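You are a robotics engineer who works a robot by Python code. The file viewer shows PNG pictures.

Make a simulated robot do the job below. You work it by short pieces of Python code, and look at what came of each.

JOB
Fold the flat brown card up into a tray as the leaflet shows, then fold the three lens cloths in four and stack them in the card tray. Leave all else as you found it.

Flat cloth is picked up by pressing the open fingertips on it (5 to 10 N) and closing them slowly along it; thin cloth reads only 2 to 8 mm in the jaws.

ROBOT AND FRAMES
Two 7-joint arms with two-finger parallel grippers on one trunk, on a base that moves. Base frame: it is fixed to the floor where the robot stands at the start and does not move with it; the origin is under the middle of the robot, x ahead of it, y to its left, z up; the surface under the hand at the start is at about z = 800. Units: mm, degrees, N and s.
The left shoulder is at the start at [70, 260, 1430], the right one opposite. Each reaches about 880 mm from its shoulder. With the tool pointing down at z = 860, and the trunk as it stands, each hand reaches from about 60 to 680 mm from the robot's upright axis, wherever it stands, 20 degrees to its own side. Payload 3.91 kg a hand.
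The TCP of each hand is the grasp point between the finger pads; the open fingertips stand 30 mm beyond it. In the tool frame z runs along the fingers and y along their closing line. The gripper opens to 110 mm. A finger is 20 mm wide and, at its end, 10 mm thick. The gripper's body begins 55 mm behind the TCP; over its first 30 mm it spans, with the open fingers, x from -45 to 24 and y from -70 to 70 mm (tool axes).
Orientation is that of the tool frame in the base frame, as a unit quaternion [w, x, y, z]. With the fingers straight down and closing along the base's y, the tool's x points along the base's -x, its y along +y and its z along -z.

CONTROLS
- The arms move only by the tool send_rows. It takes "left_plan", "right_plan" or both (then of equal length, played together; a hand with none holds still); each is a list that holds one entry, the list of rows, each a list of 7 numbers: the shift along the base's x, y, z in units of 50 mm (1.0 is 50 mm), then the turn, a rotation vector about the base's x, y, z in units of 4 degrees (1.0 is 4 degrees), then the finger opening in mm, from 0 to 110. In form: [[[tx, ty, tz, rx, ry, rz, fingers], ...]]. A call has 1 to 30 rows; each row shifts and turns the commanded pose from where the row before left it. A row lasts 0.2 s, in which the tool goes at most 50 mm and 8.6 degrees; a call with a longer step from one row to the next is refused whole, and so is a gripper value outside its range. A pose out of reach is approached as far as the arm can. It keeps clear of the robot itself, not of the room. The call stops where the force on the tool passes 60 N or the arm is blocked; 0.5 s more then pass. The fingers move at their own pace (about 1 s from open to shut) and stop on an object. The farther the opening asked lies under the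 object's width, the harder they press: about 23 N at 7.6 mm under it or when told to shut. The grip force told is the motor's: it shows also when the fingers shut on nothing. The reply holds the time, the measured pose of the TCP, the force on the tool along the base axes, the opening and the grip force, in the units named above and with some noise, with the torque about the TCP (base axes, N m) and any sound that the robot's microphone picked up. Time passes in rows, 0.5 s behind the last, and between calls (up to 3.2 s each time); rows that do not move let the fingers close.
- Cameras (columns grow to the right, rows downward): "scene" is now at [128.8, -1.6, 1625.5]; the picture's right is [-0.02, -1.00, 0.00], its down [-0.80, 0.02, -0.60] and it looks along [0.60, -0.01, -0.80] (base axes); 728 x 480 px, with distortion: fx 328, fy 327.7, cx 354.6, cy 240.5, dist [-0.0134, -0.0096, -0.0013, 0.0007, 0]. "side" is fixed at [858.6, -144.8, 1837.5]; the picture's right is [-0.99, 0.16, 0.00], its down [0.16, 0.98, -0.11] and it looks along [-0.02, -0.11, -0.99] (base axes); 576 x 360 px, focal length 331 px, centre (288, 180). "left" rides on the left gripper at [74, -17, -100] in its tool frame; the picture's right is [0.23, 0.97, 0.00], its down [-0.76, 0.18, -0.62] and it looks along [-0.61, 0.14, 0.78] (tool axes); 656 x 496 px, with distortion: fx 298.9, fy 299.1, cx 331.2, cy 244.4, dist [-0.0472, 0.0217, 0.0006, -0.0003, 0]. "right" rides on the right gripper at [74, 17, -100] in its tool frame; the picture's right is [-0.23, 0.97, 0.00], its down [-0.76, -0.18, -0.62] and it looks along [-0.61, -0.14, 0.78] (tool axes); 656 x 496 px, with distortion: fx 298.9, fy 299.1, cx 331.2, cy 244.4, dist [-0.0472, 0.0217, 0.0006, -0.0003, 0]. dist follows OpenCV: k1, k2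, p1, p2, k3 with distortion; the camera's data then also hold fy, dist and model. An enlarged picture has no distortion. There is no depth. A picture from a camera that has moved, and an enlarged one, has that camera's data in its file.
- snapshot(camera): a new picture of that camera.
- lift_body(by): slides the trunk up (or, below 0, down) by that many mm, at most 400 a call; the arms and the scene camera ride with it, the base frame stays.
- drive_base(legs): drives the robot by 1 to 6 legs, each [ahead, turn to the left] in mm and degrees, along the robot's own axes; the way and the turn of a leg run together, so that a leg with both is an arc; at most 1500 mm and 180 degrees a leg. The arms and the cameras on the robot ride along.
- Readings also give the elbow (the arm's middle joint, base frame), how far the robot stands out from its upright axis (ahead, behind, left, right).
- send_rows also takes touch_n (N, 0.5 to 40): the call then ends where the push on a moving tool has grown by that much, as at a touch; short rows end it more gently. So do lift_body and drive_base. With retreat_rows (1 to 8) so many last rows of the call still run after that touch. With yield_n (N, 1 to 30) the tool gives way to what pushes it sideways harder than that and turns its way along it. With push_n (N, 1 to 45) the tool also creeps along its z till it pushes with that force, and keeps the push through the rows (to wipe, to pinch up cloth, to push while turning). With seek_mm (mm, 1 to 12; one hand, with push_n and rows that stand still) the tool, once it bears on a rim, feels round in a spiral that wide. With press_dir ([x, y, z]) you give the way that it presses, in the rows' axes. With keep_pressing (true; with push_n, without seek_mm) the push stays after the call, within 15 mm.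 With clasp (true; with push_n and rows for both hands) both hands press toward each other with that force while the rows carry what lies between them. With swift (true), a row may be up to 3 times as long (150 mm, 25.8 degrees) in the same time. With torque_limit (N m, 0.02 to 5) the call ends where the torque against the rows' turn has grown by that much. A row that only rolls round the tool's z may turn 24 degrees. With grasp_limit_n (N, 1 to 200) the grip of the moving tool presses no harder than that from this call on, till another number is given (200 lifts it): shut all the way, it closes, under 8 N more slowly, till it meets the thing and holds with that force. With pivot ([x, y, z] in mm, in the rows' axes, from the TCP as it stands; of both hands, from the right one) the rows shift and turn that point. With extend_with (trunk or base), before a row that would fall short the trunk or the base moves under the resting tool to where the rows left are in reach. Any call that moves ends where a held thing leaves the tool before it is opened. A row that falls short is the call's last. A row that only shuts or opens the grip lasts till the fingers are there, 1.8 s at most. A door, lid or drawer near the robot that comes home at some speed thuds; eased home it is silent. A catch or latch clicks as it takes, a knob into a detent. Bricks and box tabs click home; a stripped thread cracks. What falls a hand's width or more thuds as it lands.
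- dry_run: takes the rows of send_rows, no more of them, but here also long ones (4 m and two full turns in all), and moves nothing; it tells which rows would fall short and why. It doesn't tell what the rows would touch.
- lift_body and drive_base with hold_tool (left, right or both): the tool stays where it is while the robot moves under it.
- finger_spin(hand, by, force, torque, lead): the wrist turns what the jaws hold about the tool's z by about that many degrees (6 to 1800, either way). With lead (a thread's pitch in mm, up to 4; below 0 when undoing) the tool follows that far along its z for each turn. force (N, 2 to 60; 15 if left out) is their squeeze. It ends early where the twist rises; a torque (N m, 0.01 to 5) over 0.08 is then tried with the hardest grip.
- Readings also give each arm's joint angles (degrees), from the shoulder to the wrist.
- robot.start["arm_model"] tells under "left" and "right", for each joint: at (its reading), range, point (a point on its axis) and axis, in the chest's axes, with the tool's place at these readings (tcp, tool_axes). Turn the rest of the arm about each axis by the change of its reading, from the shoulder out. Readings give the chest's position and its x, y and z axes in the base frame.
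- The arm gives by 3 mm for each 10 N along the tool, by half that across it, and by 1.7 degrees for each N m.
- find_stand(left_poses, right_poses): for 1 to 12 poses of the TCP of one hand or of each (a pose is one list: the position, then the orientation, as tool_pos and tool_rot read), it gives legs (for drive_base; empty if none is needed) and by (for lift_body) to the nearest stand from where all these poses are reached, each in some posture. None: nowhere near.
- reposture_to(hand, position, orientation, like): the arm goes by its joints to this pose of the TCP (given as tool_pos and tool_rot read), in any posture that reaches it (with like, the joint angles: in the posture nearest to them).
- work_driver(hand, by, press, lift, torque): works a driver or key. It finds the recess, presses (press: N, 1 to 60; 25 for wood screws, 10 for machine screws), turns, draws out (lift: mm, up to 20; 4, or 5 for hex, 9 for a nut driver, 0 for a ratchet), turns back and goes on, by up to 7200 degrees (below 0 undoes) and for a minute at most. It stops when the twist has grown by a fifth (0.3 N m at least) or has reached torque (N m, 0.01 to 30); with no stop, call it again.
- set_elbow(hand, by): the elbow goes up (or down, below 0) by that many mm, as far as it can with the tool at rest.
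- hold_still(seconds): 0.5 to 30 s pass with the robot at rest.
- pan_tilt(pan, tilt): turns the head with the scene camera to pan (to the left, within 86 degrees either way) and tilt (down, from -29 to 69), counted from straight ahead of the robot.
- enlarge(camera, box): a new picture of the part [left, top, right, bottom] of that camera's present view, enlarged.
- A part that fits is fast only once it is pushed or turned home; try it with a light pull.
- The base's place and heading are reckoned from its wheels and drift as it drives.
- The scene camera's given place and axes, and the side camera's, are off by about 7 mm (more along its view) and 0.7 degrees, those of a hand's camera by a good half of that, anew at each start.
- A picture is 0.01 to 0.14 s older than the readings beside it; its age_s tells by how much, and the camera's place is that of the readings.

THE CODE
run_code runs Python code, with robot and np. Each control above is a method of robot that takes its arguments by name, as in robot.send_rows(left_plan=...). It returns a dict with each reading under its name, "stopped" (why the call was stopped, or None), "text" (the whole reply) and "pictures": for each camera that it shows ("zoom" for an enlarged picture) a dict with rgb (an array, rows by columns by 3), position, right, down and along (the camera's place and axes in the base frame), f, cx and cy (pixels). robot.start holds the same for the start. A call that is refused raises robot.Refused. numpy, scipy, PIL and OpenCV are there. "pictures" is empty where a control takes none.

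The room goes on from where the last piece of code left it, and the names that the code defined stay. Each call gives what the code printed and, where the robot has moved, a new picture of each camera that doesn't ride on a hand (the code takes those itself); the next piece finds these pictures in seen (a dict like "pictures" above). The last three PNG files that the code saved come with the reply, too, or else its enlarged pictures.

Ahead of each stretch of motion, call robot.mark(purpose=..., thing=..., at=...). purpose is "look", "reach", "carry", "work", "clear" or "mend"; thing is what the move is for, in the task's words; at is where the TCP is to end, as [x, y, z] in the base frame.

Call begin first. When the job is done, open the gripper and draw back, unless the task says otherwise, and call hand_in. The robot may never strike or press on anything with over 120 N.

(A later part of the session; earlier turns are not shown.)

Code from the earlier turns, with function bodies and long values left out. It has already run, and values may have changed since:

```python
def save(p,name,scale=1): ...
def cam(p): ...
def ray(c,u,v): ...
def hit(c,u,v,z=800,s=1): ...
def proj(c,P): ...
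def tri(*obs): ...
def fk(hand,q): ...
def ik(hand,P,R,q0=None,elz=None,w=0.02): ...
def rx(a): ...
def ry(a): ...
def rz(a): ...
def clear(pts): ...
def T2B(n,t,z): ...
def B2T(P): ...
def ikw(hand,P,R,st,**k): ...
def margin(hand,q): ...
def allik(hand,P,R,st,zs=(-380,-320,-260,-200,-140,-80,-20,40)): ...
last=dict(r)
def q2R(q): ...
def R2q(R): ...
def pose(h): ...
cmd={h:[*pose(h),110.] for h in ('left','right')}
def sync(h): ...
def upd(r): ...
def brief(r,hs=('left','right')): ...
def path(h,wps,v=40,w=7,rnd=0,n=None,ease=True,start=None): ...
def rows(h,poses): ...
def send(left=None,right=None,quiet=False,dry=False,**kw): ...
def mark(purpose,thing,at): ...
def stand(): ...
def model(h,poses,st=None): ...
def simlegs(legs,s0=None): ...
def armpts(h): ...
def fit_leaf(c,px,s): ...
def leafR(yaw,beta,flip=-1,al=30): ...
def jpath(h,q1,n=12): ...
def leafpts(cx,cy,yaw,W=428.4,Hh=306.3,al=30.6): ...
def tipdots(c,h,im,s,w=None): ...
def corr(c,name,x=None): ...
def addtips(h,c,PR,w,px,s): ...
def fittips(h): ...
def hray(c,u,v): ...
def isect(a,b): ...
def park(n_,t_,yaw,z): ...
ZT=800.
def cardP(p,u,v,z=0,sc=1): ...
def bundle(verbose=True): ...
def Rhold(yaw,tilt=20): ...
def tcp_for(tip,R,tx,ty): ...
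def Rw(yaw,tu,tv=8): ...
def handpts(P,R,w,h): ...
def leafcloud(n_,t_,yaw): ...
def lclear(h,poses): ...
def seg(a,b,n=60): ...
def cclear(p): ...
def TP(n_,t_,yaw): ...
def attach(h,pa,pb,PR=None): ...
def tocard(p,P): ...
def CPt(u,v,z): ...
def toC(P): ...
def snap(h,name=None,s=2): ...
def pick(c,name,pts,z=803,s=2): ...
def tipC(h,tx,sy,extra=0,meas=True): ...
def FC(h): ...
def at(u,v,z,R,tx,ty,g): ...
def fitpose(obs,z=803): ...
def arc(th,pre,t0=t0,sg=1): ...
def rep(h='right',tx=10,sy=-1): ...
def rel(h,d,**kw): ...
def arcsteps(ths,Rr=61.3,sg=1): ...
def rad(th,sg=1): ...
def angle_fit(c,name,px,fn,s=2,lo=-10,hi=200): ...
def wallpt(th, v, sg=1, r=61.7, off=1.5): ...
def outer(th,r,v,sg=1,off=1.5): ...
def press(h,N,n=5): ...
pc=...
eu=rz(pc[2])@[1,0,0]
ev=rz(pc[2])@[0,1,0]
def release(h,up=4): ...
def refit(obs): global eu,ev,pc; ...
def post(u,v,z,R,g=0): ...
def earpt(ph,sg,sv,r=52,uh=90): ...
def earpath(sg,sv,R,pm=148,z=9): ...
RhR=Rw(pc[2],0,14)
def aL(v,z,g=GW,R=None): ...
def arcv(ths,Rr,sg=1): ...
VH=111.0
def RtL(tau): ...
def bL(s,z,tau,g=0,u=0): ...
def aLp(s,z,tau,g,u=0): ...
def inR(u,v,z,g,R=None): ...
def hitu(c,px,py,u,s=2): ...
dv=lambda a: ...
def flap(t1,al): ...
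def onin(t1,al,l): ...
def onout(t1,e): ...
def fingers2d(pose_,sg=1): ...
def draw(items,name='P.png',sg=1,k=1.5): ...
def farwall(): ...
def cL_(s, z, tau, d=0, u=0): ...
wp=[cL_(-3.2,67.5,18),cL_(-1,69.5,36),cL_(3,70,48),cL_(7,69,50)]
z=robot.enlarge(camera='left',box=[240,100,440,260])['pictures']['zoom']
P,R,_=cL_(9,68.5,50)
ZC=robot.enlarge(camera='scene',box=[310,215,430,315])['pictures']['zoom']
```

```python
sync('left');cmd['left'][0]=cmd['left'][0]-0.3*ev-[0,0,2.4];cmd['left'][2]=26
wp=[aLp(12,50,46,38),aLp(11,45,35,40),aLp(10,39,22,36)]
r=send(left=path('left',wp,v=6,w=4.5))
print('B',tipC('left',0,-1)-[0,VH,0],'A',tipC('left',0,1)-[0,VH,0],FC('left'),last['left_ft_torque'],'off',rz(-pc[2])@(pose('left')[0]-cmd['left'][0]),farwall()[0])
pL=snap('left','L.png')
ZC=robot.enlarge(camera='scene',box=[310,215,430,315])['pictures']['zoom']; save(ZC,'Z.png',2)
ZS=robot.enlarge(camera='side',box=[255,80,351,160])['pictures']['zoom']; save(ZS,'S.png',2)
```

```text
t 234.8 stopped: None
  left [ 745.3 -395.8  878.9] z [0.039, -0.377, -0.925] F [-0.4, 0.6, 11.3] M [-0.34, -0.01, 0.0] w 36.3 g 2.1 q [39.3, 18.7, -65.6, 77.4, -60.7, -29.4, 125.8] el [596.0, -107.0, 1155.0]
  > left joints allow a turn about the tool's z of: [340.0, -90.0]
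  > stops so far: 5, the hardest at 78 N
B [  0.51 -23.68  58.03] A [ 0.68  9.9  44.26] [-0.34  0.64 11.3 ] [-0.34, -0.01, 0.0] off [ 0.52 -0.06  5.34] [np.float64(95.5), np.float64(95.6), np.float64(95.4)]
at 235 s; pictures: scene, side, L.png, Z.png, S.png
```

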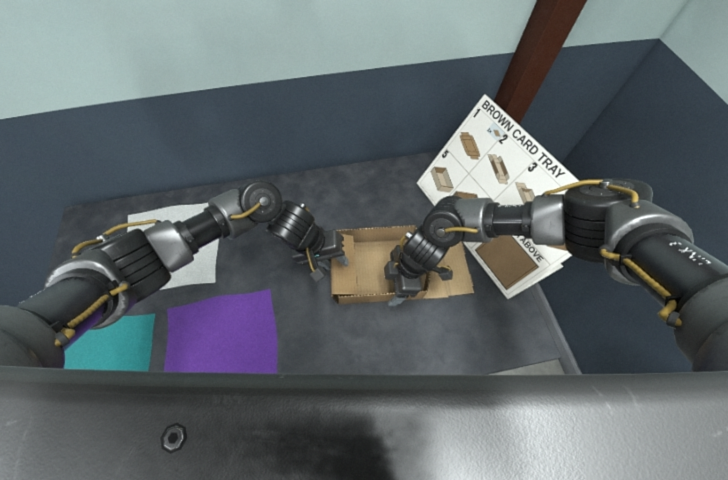

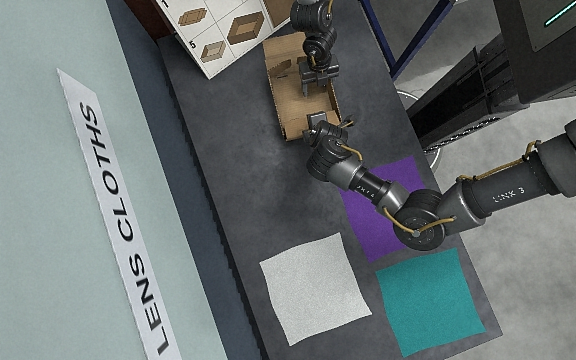

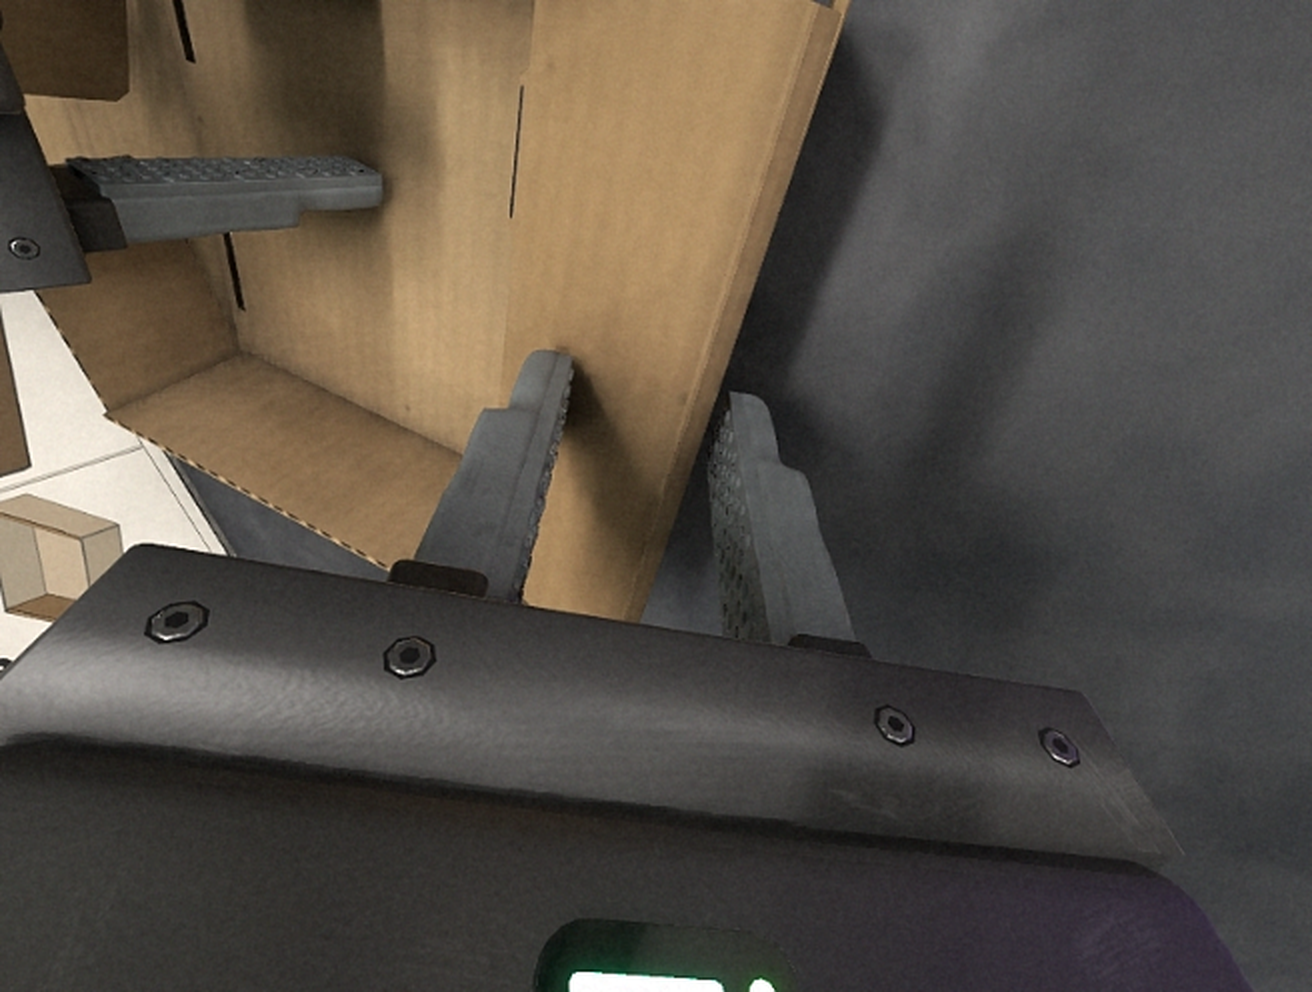

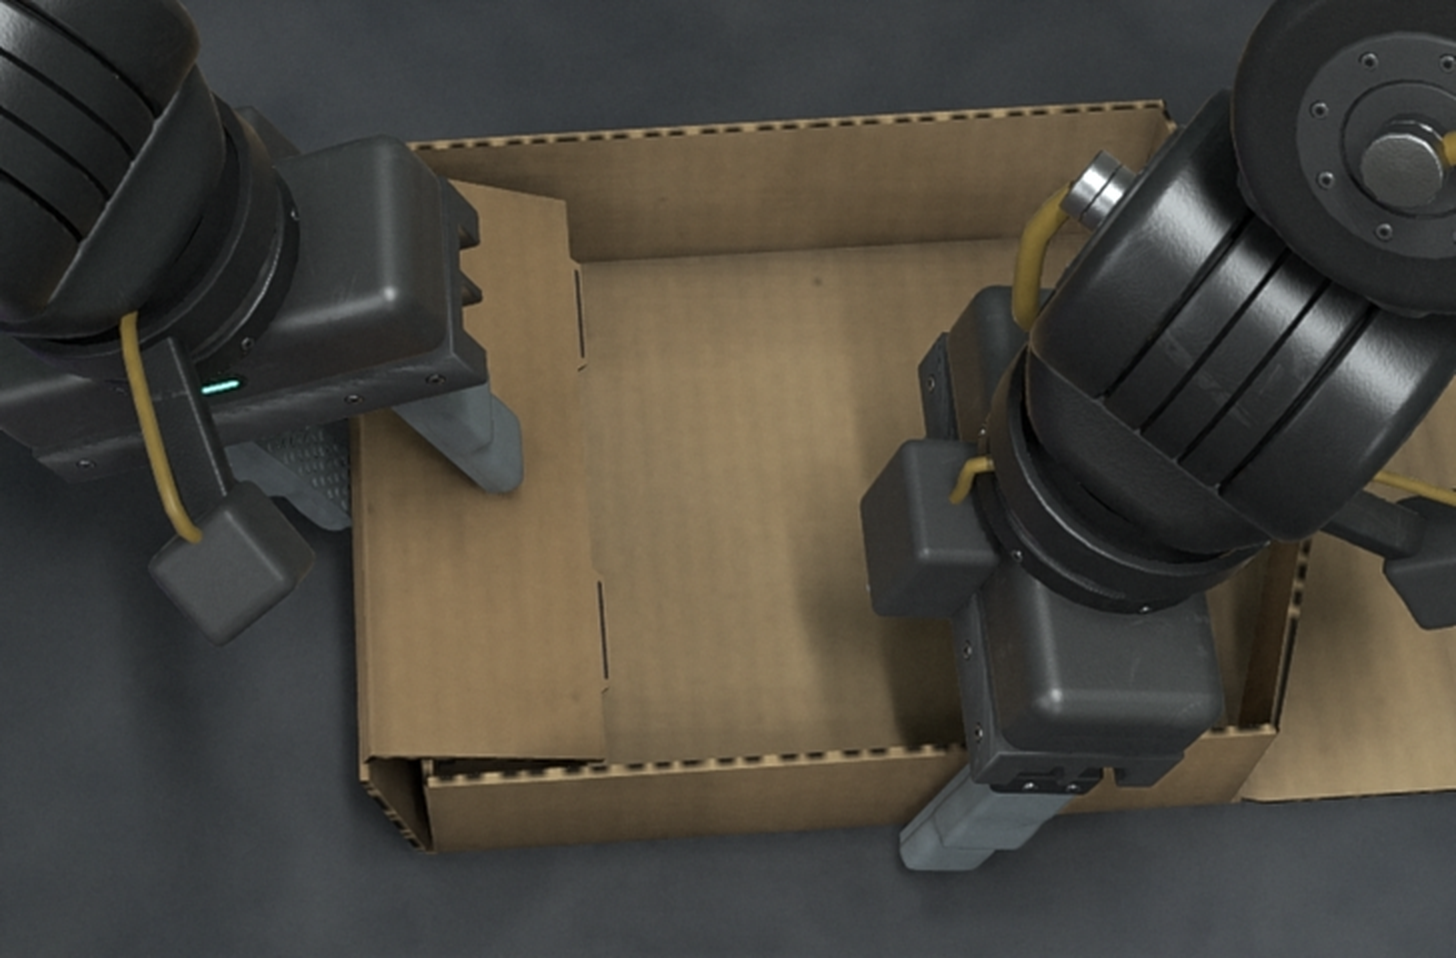

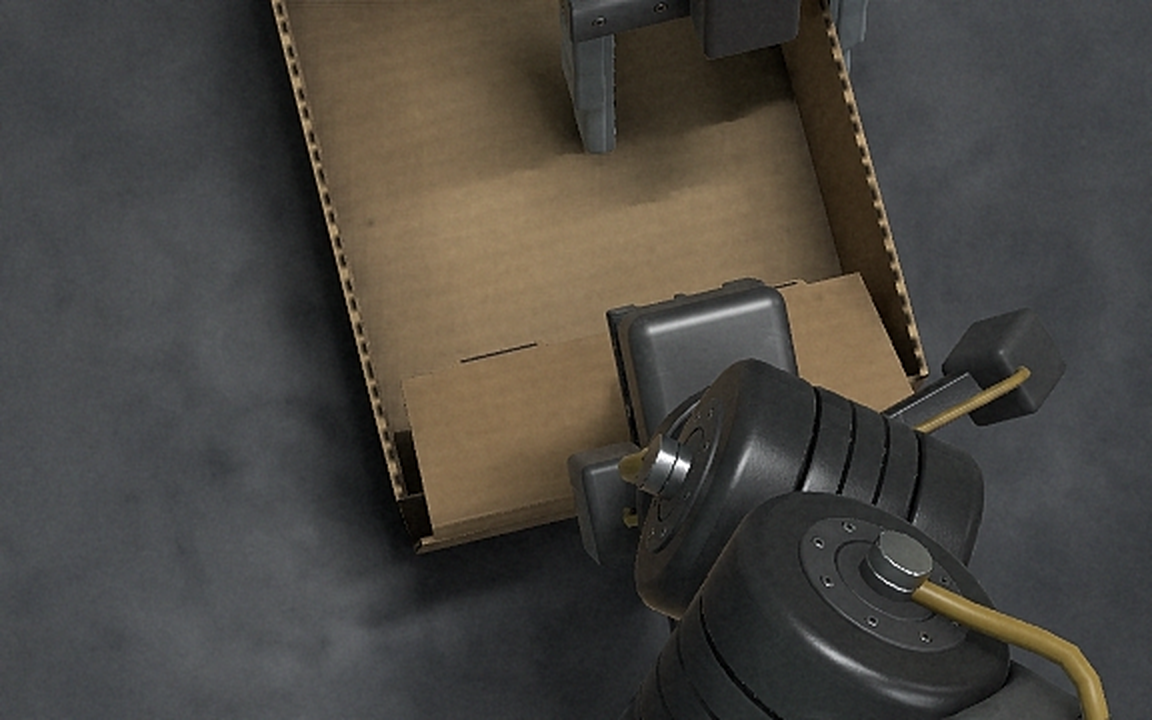

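```python
def sendk(**kw):   # like send, but keeps the aim in cmd even when the arm gives under load
    pl={h:list(kw[h]) for h in ('left','right') if kw.get(h)};r=send(**kw)
    if not r['stopped'] and 'push_n' not in kw:
        for h,p in pl.items(): cmd[h]=list(p[-1])
    return r
wp1=[aLp(5,51,35,36),aLp(1,60,44,22),cL_(-1,71,44)]
wp2=[cL_(-3.8,68,30),cL_(-5.2,64.8,15),cL_(-6.8,59.7,3)]
wp3=[cL_(-8,55,3),cL_(-9,51,3),cL_(-9.8,47.5,3),cL_(-10.2,45,3)]
mark('work','rim of the left end wall',cL_(-9.5,63.5,3)[0])
pp=path('left',wp1,v=8,w=6)
pp+=path('left',wp2,v=6,w=7,start=wp1[-1],ease=False)+wp3
r=sendk(left=pp)
print('face centre',tipC('left',0,0)-[0,VH,0],FC('left'),last['left_ft_torque'],FC('right'),farwall()[0])
pL=snap('left','L.png')
ZC=robot.enlarge(camera='scene',box=[310,215,430,315])['pictures']['zoom']; save(ZC,'Z.png',2)
ZS=robot.enlarge(camera='side',box=[255,80,351,160])['pictures']['zoom']; save(ZS,'S.png',2)
```

```text
t 238.8 stopped: None
  left [ 746.3 -405.7  895.3] z [0.012, -0.043, -0.999] F [-7.2, 9.7, 53.0] M [0.31, 0.32, -0.01] w 0.0 g 18.5 q [49.7, 7.2, -76.3, 69.2, -77.5, -38.1, 146.2] el [650.0, -184.0, 1192.0]
  > left joints allow a turn about the tool's z of: [350.0, -150.0]
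  > stops so far: 5, the hardest at 78 N
face centre [ 0.8  -6.79 65.33] [-6.24 10.35 53.  ] [0.31, 0.32, -0.01] [-1.13 -4.41 31.8 ] [np.float64(101.6), np.float64(95.6), np.float64(95.5)]
at 239 s; pictures: scene, side, L.png, Z.png, S.png
```

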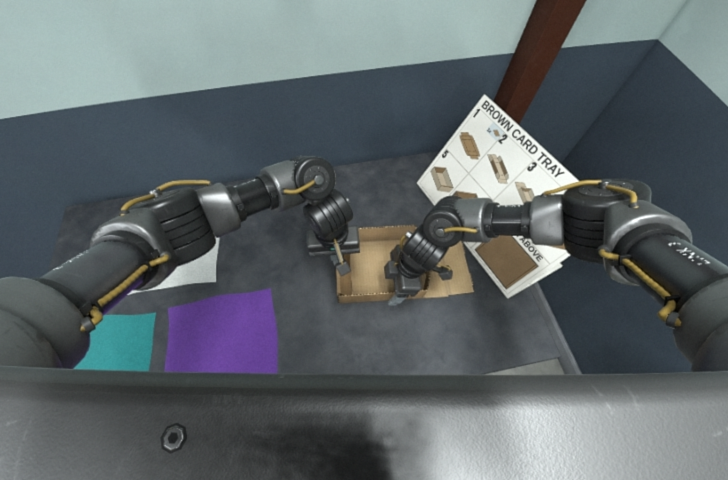

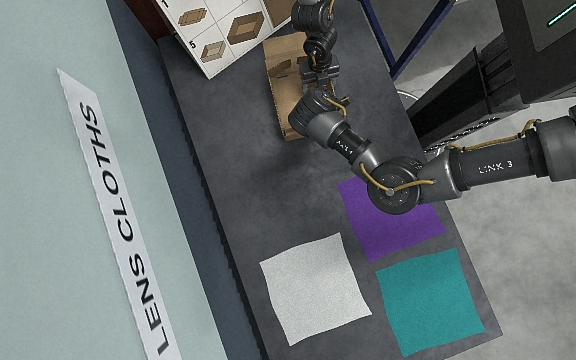

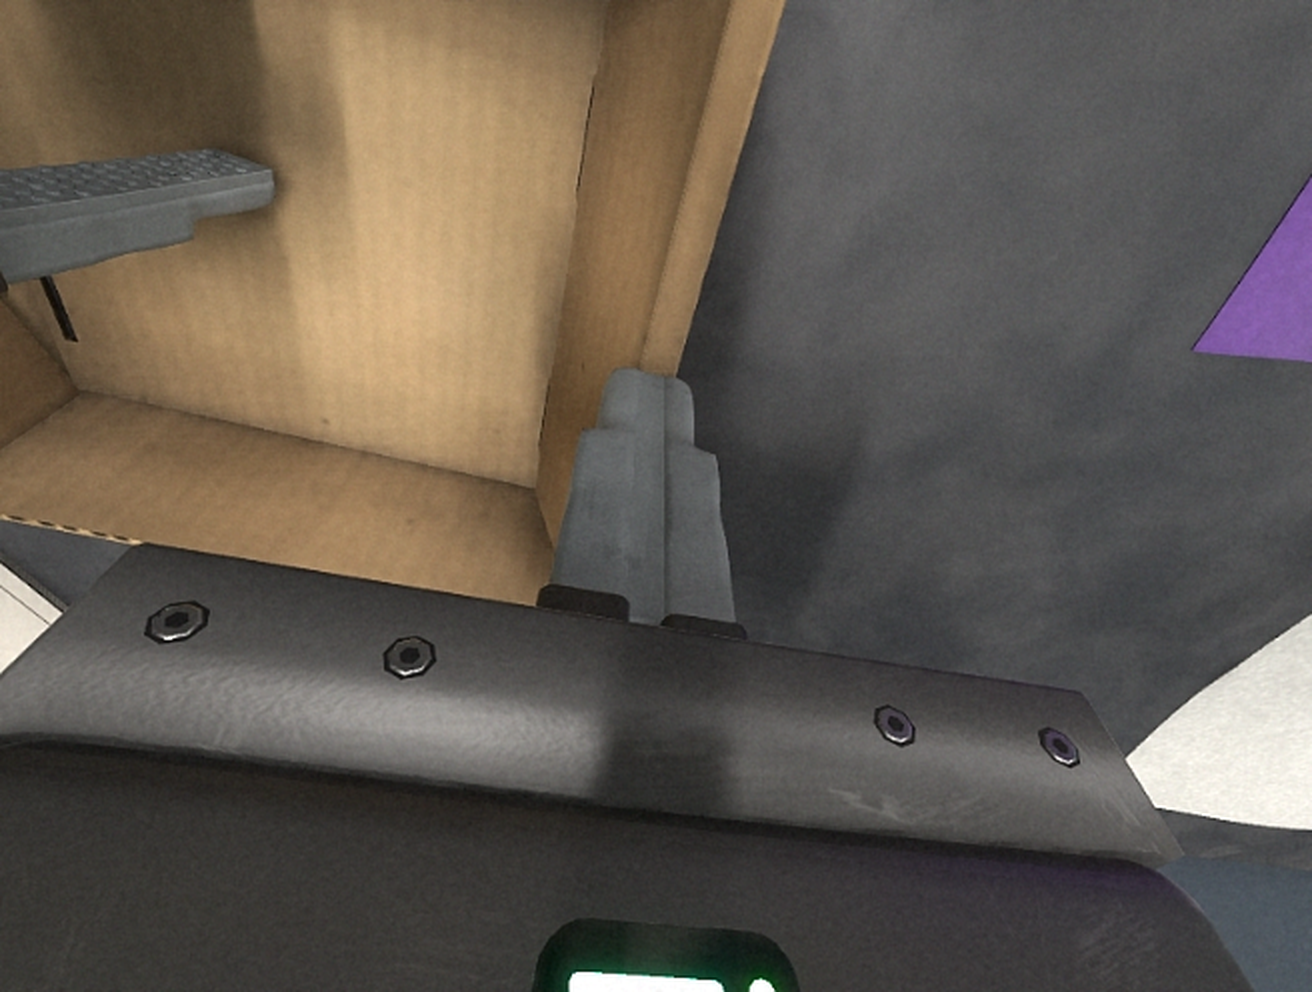

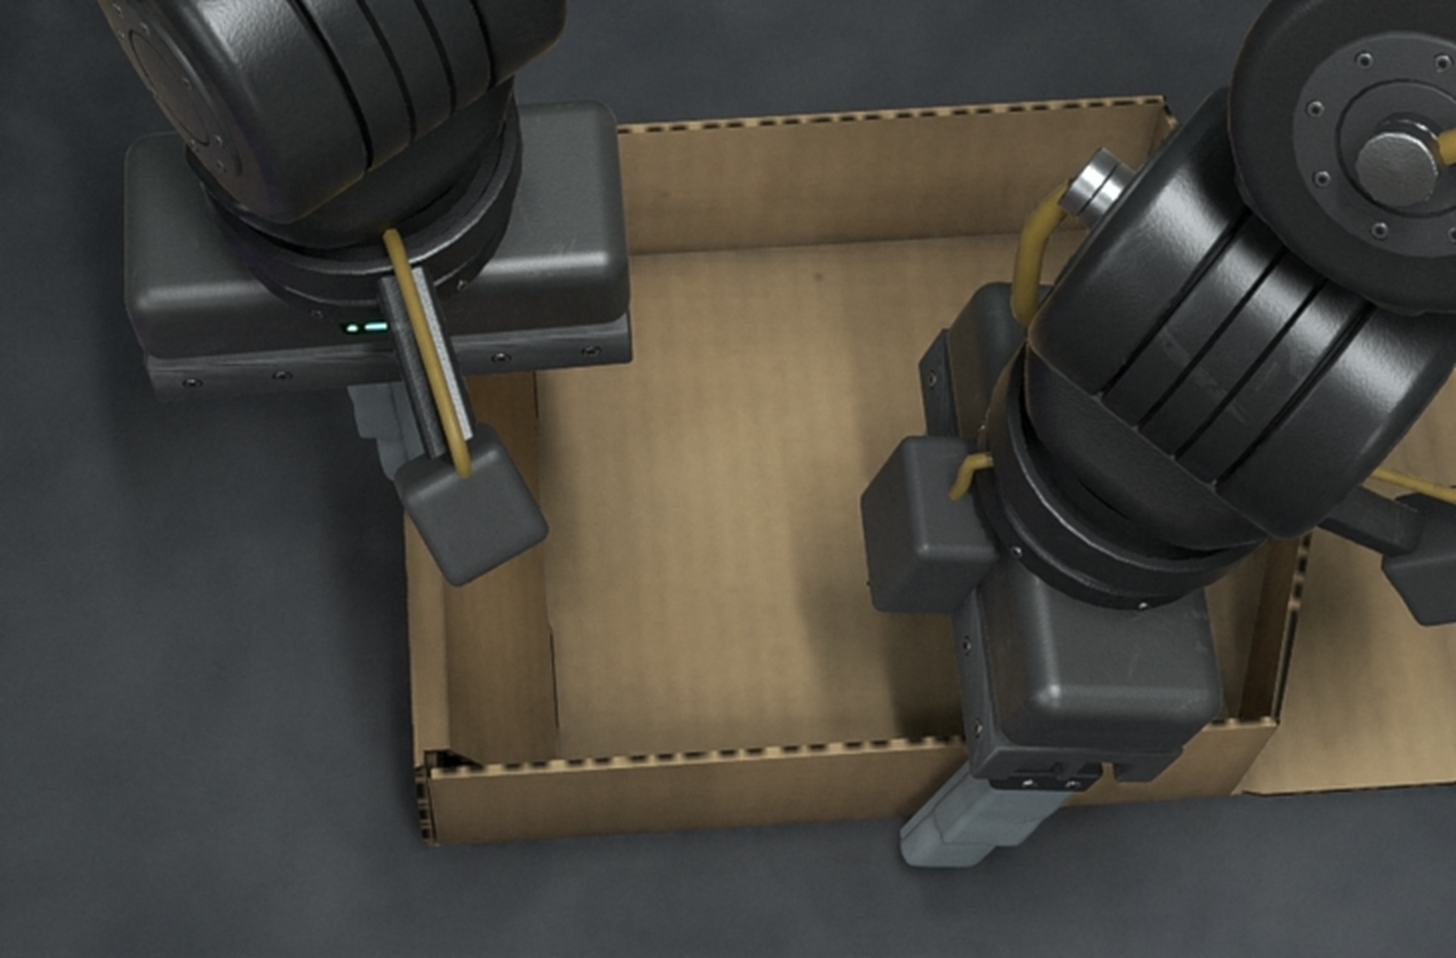

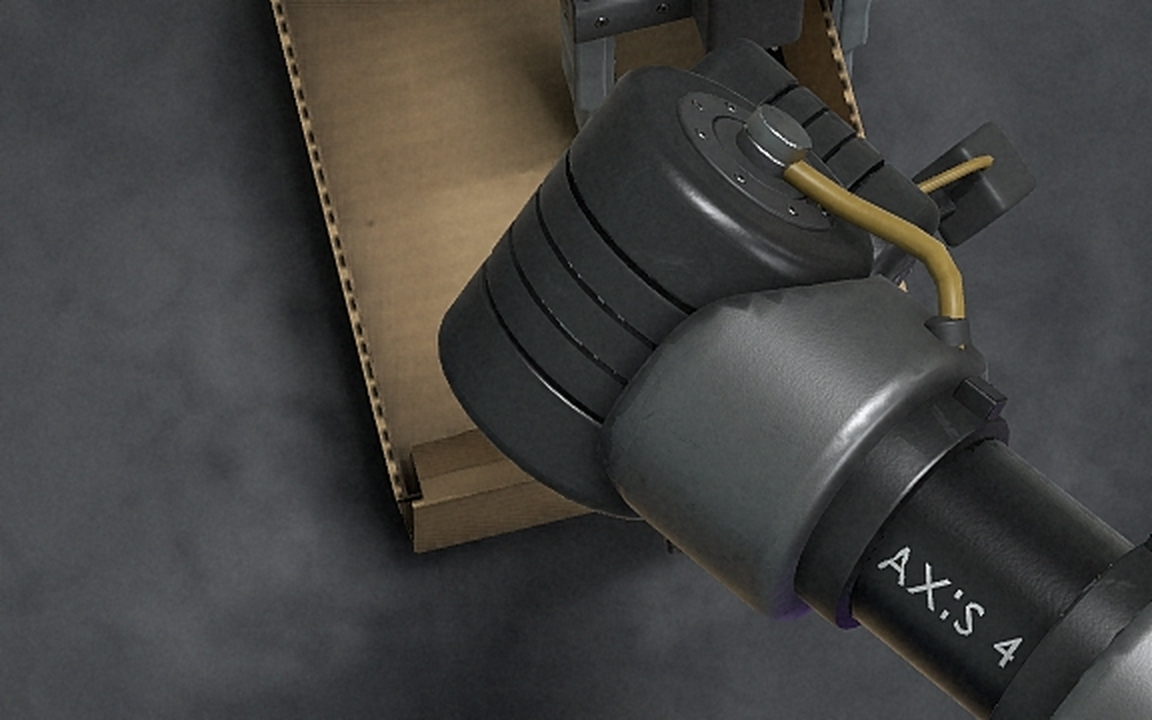

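```python
cL=corr(pL,'left')
for nm,(px,py),zz_ in [('tab',(586,135),3),('tip',(565,300),6),('tip far',(538,487),6),('c2',(683,185),65.5),('c1',(731,190),65.5)]: print(nm,toC(hit(cL,px,py,ZT+zz_,2))-[0,VH,0])
cc=corr(ZC,'scene');print('base near-left',toC(hit(cc,436,843,ZT,2)),'base near-right',toC(hit(cc,1243,792,ZT,2)),'far crease',toC(hit(cc,850,243,ZT+2.5,2)))
def RpR(th): return rz(pc[2])@rx(th-14)@rz(-pc[2])@RhR
print(RpR(52)[:,2],RhR)
def pR_(u,v,z,th,g,tx=0): return at(u,v,z,RpR(th),tx,0,g)
wpR=[inR(-19,-35,66,84),pR_(-20,-22,78,17,72),pR_(1,10,62,25,56),pR_(1.5,50,30,38,56),pR_(1.5,70,25,49,56,-10),pR_(1.5,101,23,53,56,-10)]
def hp(po,box):
    P,R,g=po;return np.array([toC(P+R@np.array(b)) for b in box])
grid=lambda xs,ys,zs:[(x,y,z) for x in np.linspace(*xs,5) for y in np.linspace(*ys,9) for z in np.linspace(*zs,5)]
def handbox(h): 
    cy=17 if h=='right' else -17
    return grid((-24,24),(-70,70),(-55,-110))+grid((-50,-24),(-22,22),(-65,-120))+grid((60,90),(cy-15,cy+15),(-95,-125))+[(45*np.cos(a),45*np.sin(a),z) for a in np.linspace(0,6.3,16) for z in np.linspace(-110,-220,8)]
from scipy.spatial import cKDTree
Lp=cKDTree(hp((*pose('left'),0),handbox('left')))
sync('right');cmd['right'][2]=75
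for po in path('right',wpR,v=20,w=5)[::2]:
    q=hp(po,handbox('right'));low=q[np.argmin(q[:,2])];cam_=q[450:675]
    print(toC(po[0]).round(0),'to left',round(Lp.query(q)[0].min()),'lowest',low.round(0),'cam',cam_[np.argmin(cam_[:,2])].round(0))
r=send(right=wpR,dry=True)
```

```text
tab [-43.56 -37.11   3.  ]
tip [  3.79 -35.85   6.  ]
tip far [ 82.89 -35.9    6.  ]
c2 [-49.74 -10.12  65.5 ]
c1 [-51.15  -0.88  65.5 ]
base near-left [-83.94 106.87   0.  ] base near-right [ -84.81 -107.64    0.  ] far crease [ 86.82 -21.58   2.5 ]
[-0.07  0.78 -0.62] [[ 0.09 -1.   -0.02]
 [-0.97 -0.09  0.24]
 [-0.24  0.   -0.97]]
[-53. -32.  42.] to left 45 lowest [ 17. -69.  89.] cam [ -55. -142.  113.]
[-57. -32.  77.] to left 38 lowest [ 15. -69. 122.] cam [ -57. -142.  147.]
[-45. -32. 102.] to left 40 lowest [ 26. -70. 147.] cam [ -46. -143.  171.]
[-14. -23. 102.] to left 36 lowest [ 56. -64. 145.] cam [ -16. -139.  161.]
[ 1.  4. 83.] to left 21 lowest [ 71. -43. 120.] cam [  -1. -120.  125.]
[ 1. 28. 57.] to left 17 lowest [  -1. -101.   79.] cam [  -1. -101.   79.]
[ 1. 38. 41.] to left 30 lowest [ -1. -92.  42.] cam [ -1. -92.  42.]
[ 1. 64. 34.] to left 28 lowest [ -1. -67.  22.] cam [ -1. -67.  22.]
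every row is in reach
at 239 s; pictures: scene, side
```

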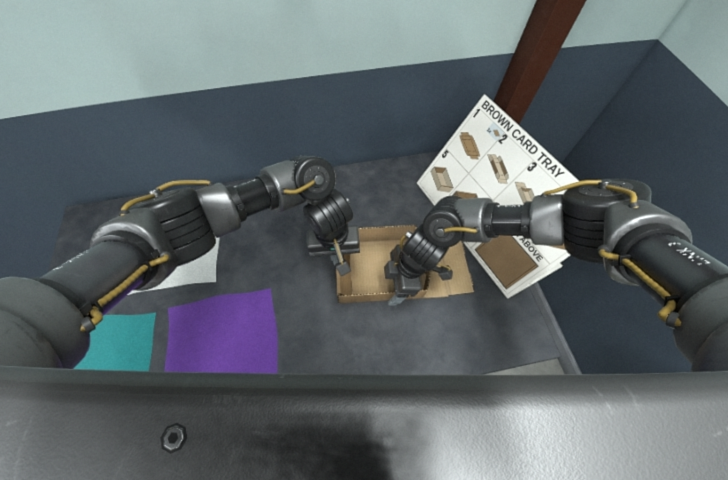

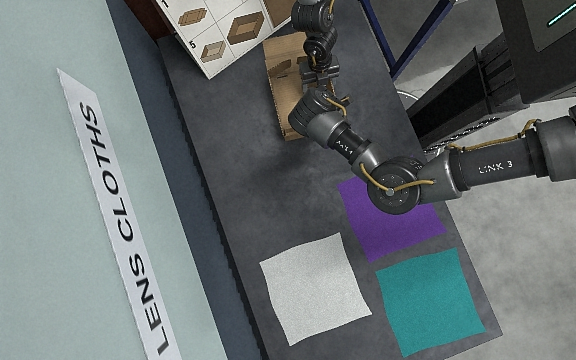

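```python
wpR=[inR(-19,-35,66,84),pR_(-22,-28,77,15,70),pR_(1,-12,60,18,56),pR_(1.5,34,22,28,56),pR_(1.5,62,22,38,56,-10),pR_(1.5,74,24,45,56,-10)]
for po in path('right',wpR+[pR_(1.5,101,23,52,56,-10)],v=20,w=5)[::2]:
    q=hp(po,handbox('right'));cam_=q[450:675];bad=cam_[(cam_[:,1]<-100)]
    print(toC(po[0]).round(0),'to left',round(Lp.query(q)[0].min()),'cam lowest over ears',bad[:,2].min().round(0) if len(bad) else None,'body low',q[:225,2].min().round(0))
```

```text
[-53. -32.  43.] to left 44 cam lowest over ears 114.0 body low 90.0
[-57. -32.  79.] to left 38 cam lowest over ears 150.0 body low 124.0
[-40. -34. 103.] to left 41 cam lowest over ears 172.0 body low 148.0
[ -7. -26.  94.] to left 36 cam lowest over ears 159.0 body low 140.0
[ 1. -1. 68.] to left 19 cam lowest over ears 121.0 body low 110.0
[ 1. 24. 46.] to left 18 cam lowest over ears 81.0 body low 81.0
[ 1. 40. 39.] to left 24 cam lowest over ears 63.0 body low 65.0
[ 1. 64. 35.] to left 24 cam lowest over ears None body low 52.0
at 239 s; pictures: none, as the robot has not moved
```

```python
mark('work','rim of the left end wall',pose('left')[0])
P,R,g=cmd['left'];r=sendk(left=[(P+k*(np.array([0,0,5.5])+0.8*ev-1.2*eu),R,g) for k in (.5,1)],quiet=True)
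print('left',tipC('left',0,0)-[0,VH,0],FC('left'))
wpR=[inR(-19,-35,66,84),pR_(-22,-28,77,15,70),pR_(1,-12,60,18,56),pR_(1.5,34,23,28,56),pR_(1.5,62,25,38,56,-10),pR_(1.5,76,26,44,56,-10)]
mark('reach','inner wall at the left end',wpR[-1][0])
release('right',4);cmd['right'][2]=75
r=send(right=path('right',wpR,v=26,w=6,rnd=6))
print('right tip',tipC('right',-10,0)-[0,VH,0],FC('right'),'left',tipC('left',0,0)-[0,VH,0],FC('left'))
pL=snap('left','L.png');pR=snap('right','R.png')
```

```text
left [ 0.74 -6.83 65.43] [-2.17  8.75 36.8 ]
released right [-1.12 -0.19  0.7 ] rose 6.0 for 19.3
t 244.1 stopped: None
  right [ 753.3 -463.2  840.1] z [-0.068, 0.696, -0.715] F [-0.4, -0.4, 0.8] M [-0.03, -0.05, -0.04] w 56.4 g 0.0 q [48.3, 13.7, -97.2, 58.6, -28.8, 12.9, 32.0] el [645.0, -782.0, 1179.0]
  > right joints allow a turn about the tool's z of: [210.0, -240.0]
  > stops so far: 5, the hardest at 78 N
right tip [  2.   -35.24  25.64] [-0.44 -0.36  0.8 ] left [ 0.89 -7.11 65.33] [-6.09  8.72 39.9 ]
at 244 s; pictures: scene, side, L.png, R.png
```

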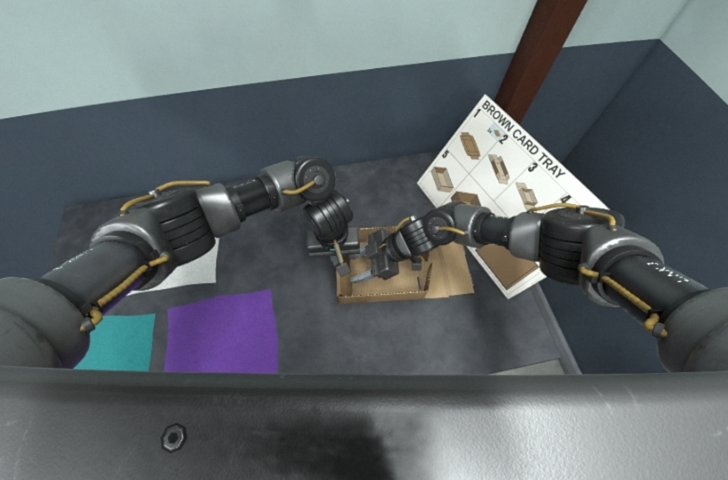

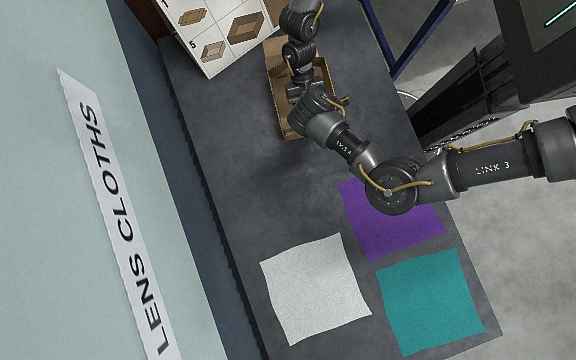

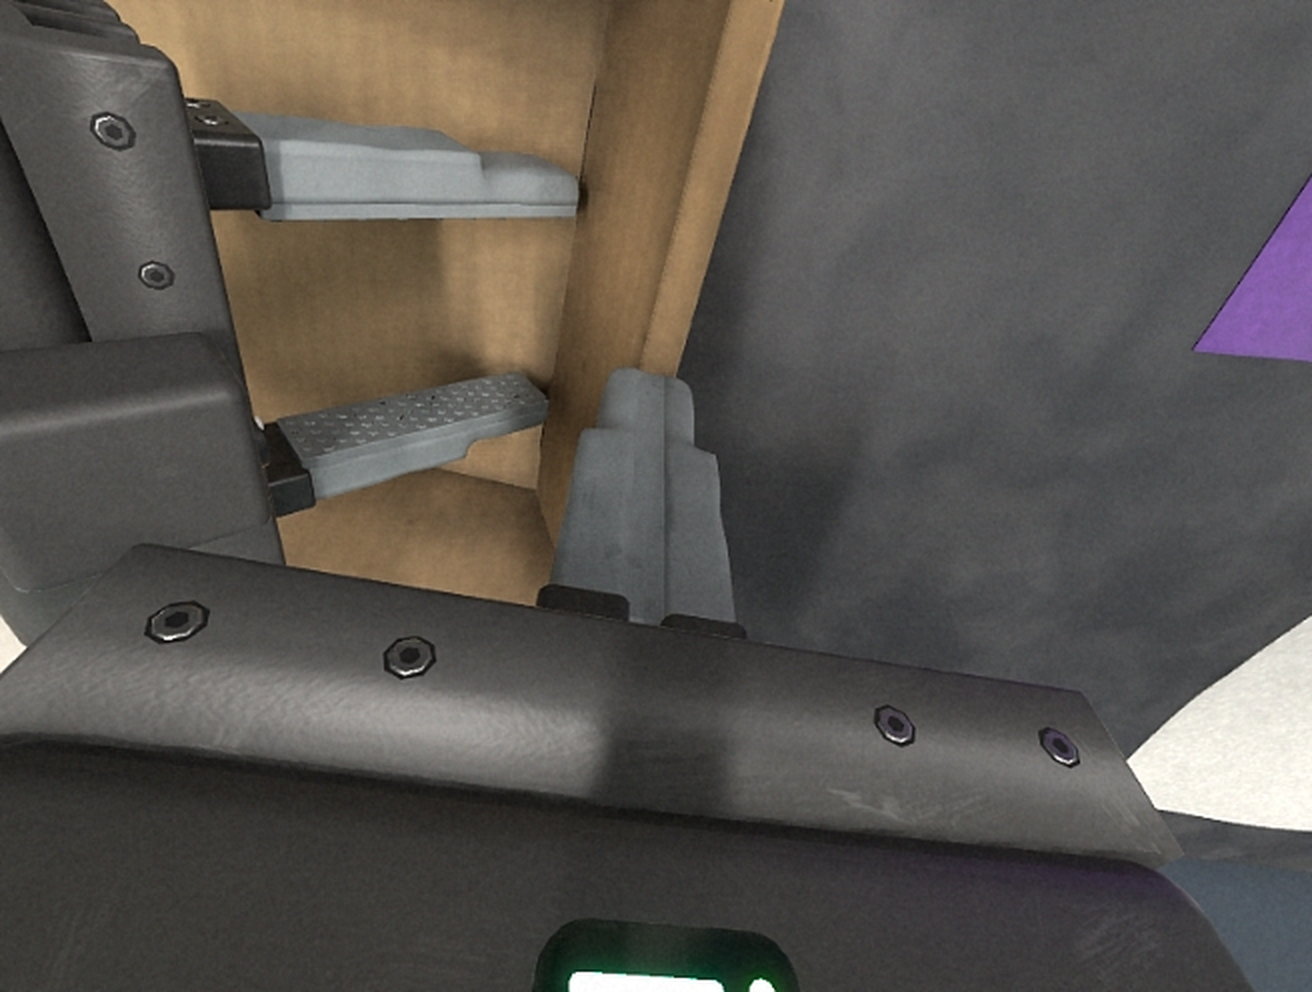

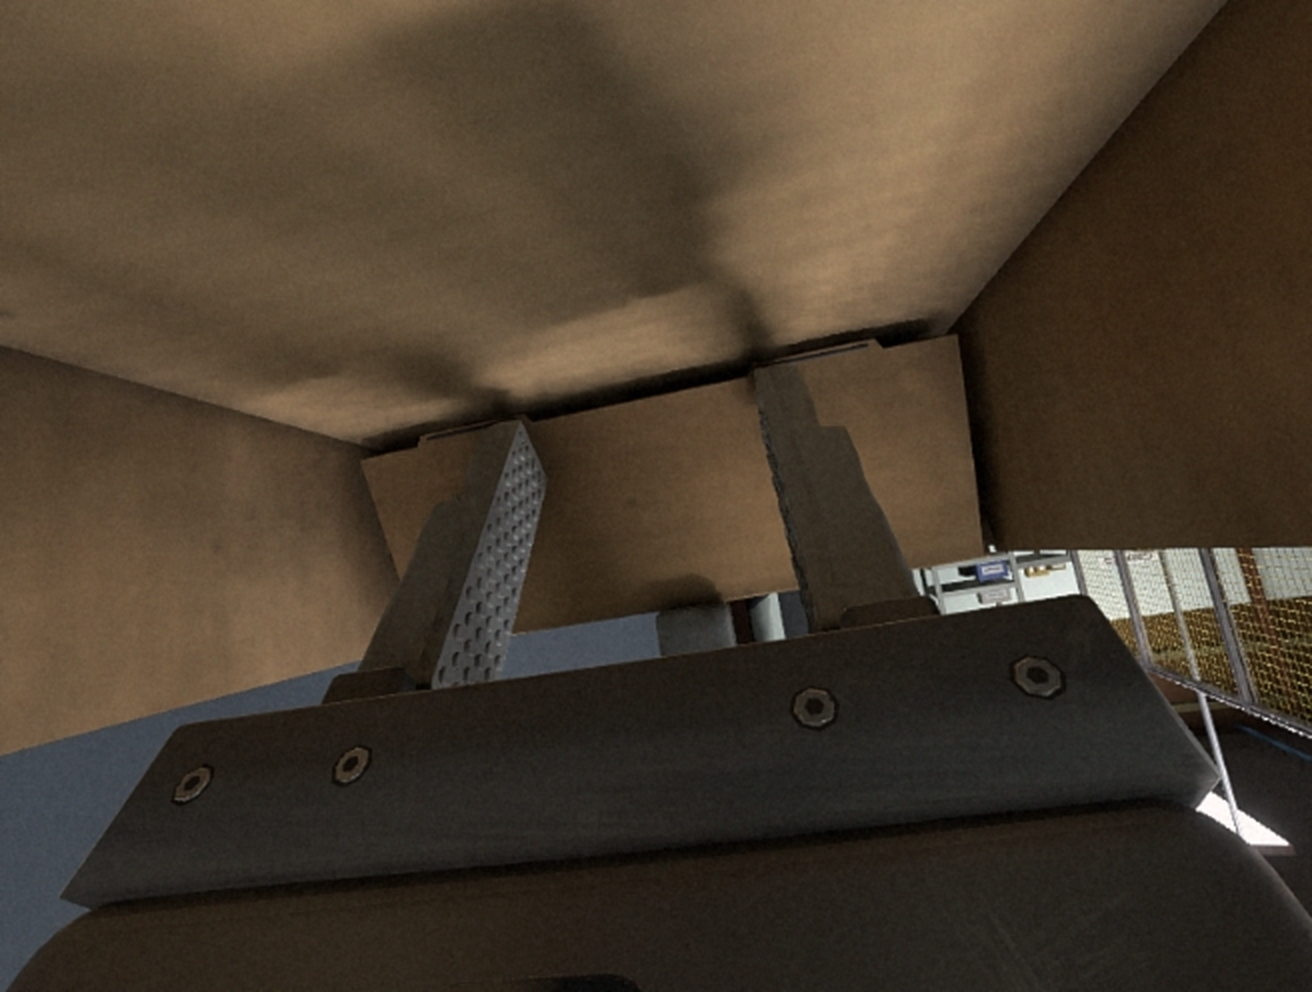

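```python
wp=[pR_(1.5,84,26,47,56,-10),pR_(1.5,102,23.5,51,56,-10)]
mark('work','inner wall at the left end',wp[-1][0])
r=sendk(right=path('right',wp,v=4,w=3))
print('right tip',tipC('right',-10,0)-[0,VH,0],FC('right'),'left',tipC('left',0,0)-[0,VH,0],FC('left'))
pL=snap('left','L.png');pR=snap('right','R.png')
```

```text
t 246.2 stopped: None
  right [ 754.4 -453.2  835.5] z [-0.071, 0.772, -0.632] F [2.0, -24.8, 8.7] M [-0.1, -0.07, -0.11] w 56.4 g 0.0 q [45.9, 11.8, -95.8, 52.3, -25.8, 20.8, 29.3] el [635.0, -769.0, 1167.0]
  > right joints allow a turn about the tool's z of: [220.0, -240.0]
  > stops so far: 5, the hardest at 78 N
right tip [  4.21 -23.95  24.29] [ -0.39 -24.88   8.7 ] left [ 1.08 -6.66 65.42] [-5.07 13.05 40.5 ]
at 246 s; pictures: scene, side, L.png, R.png
```

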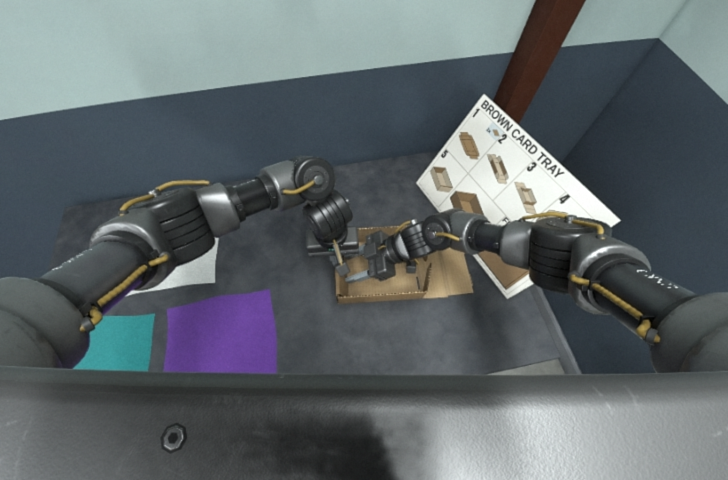

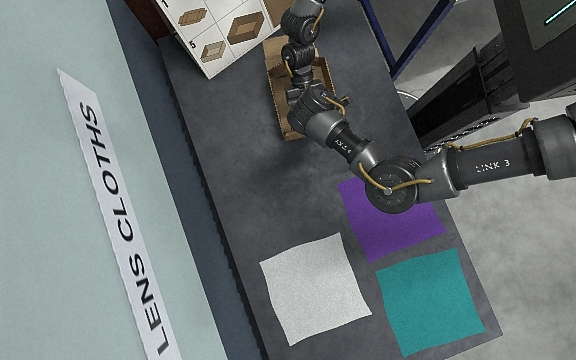

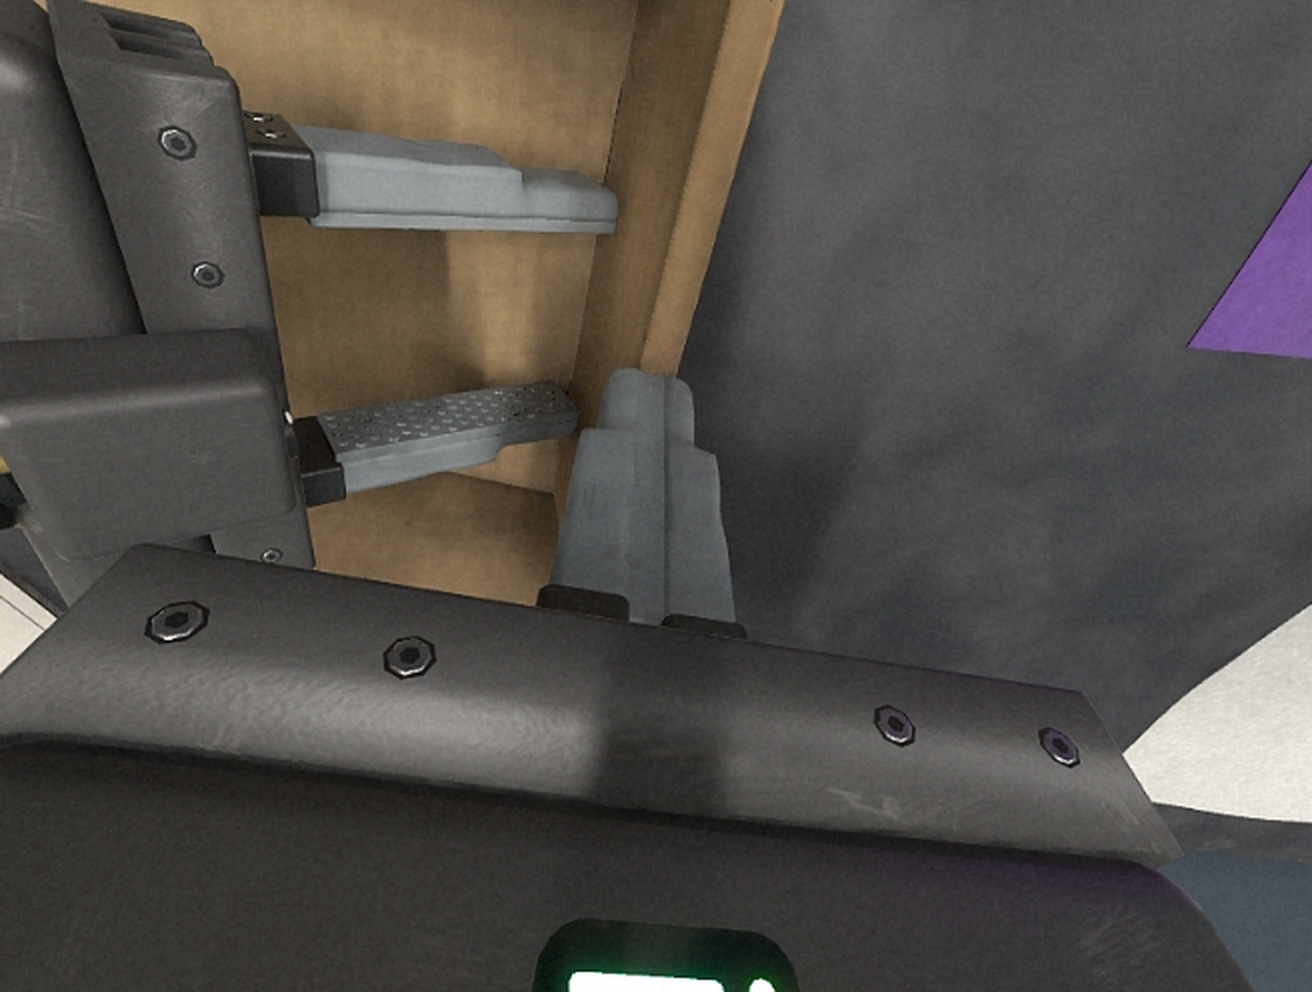

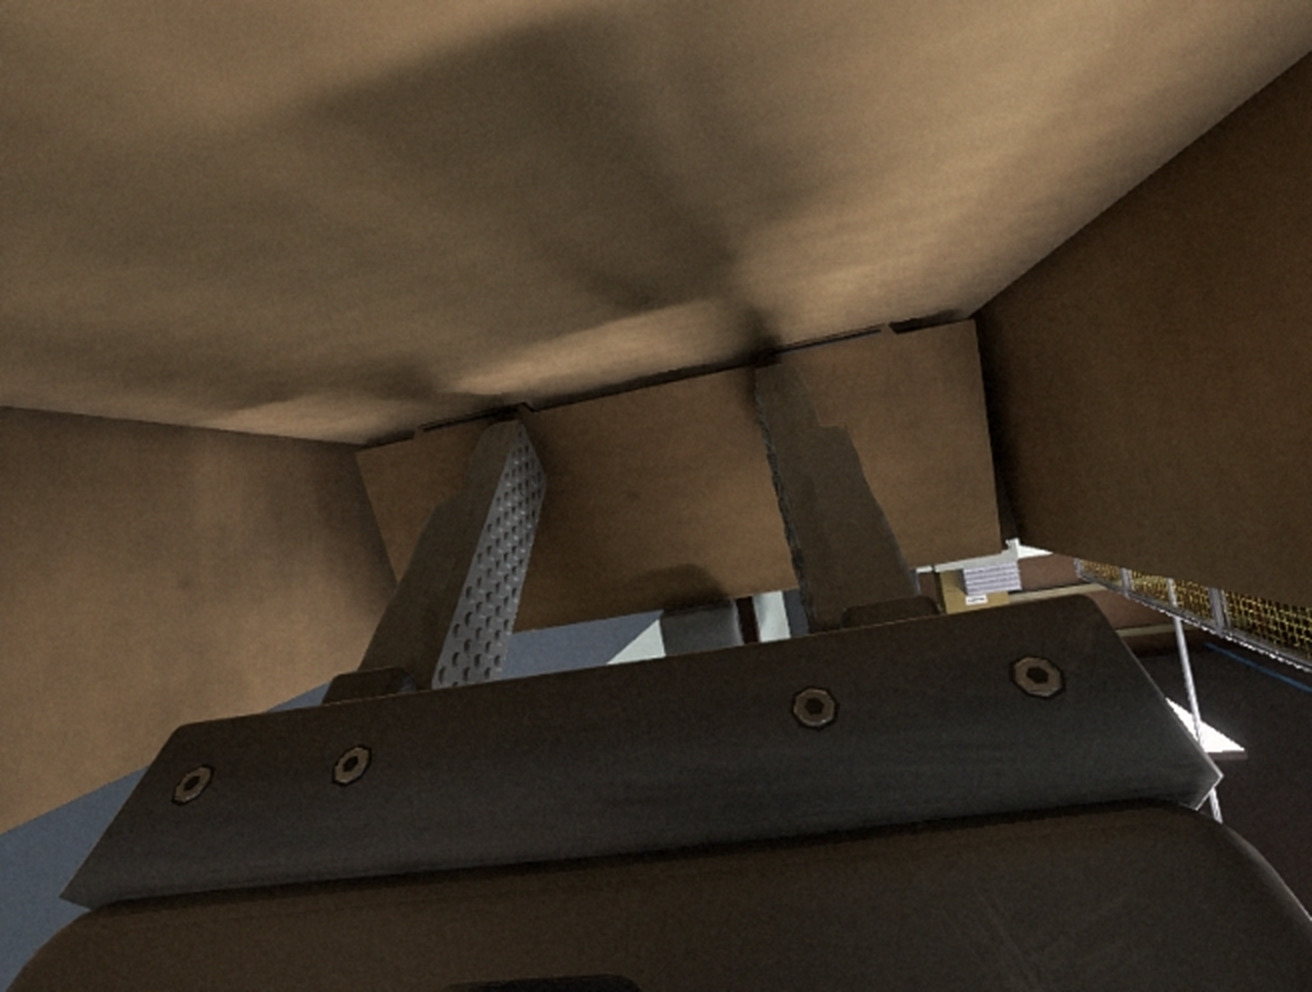

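```python
PL,RL,g=cmd['left'];PR,RR,gr=cmd['right']
dl=np.array([0,0,11.5])+1.5*ev-1.0*eu
lf=[(PL+k*dl,RL,g) for k in (.3,.65,1,1,1,1,1)]
rt=[(PR-b*ev+[0,0,c],RR,gr) for b,c in ((3,1),(6,2),(6,2.5),(4,2.5),(2,2),(0,1.5),(0,1.5))]
r=sendk(left=lf,right=rt)
print('right tip',tipC('right',-10,0)-[0,VH,0],FC('right'),'left',tipC('left',0,0)-[0,VH,0],FC('left'))
pL=snap('left','L.png');pR=snap('right','R.png')
```

```text
t 247.8 stopped: None
  left [ 747.  -403.8  896.4] z [0.006, -0.038, -0.999] F [-1.2, 8.5, 14.1] M [0.24, 0.03, -0.01] w 0.0 g 18.0 q [49.6, 7.9, -76.0, 71.2, -78.9, -38.6, 147.9] el [649.0, -179.0, 1192.0]
  right [ 754.8 -446.6  835.5] z [-0.072, 0.774, -0.629] F [1.0, -14.1, 4.6] M [-0.12, -0.04, -0.03] w 56.4 g 0.0 q [45.7, 11.4, -95.6, 52.5, -25.8, 20.4, 29.3] el [635.0, -767.0, 1166.0]
  > left joints allow a turn about the tool's z of: [350.0, -30.0]
  > right joints allow a turn about the tool's z of: [220.0, -240.0]
  > stops so far: 5, the hardest at 78 N
right tip [  5.22 -17.38  24.39] [ -0.36 -14.13   4.6 ] left [ 1.51 -4.78 66.42] [-0.38  8.58 14.1 ]
at 248 s; pictures: scene, side, L.png, R.png
```

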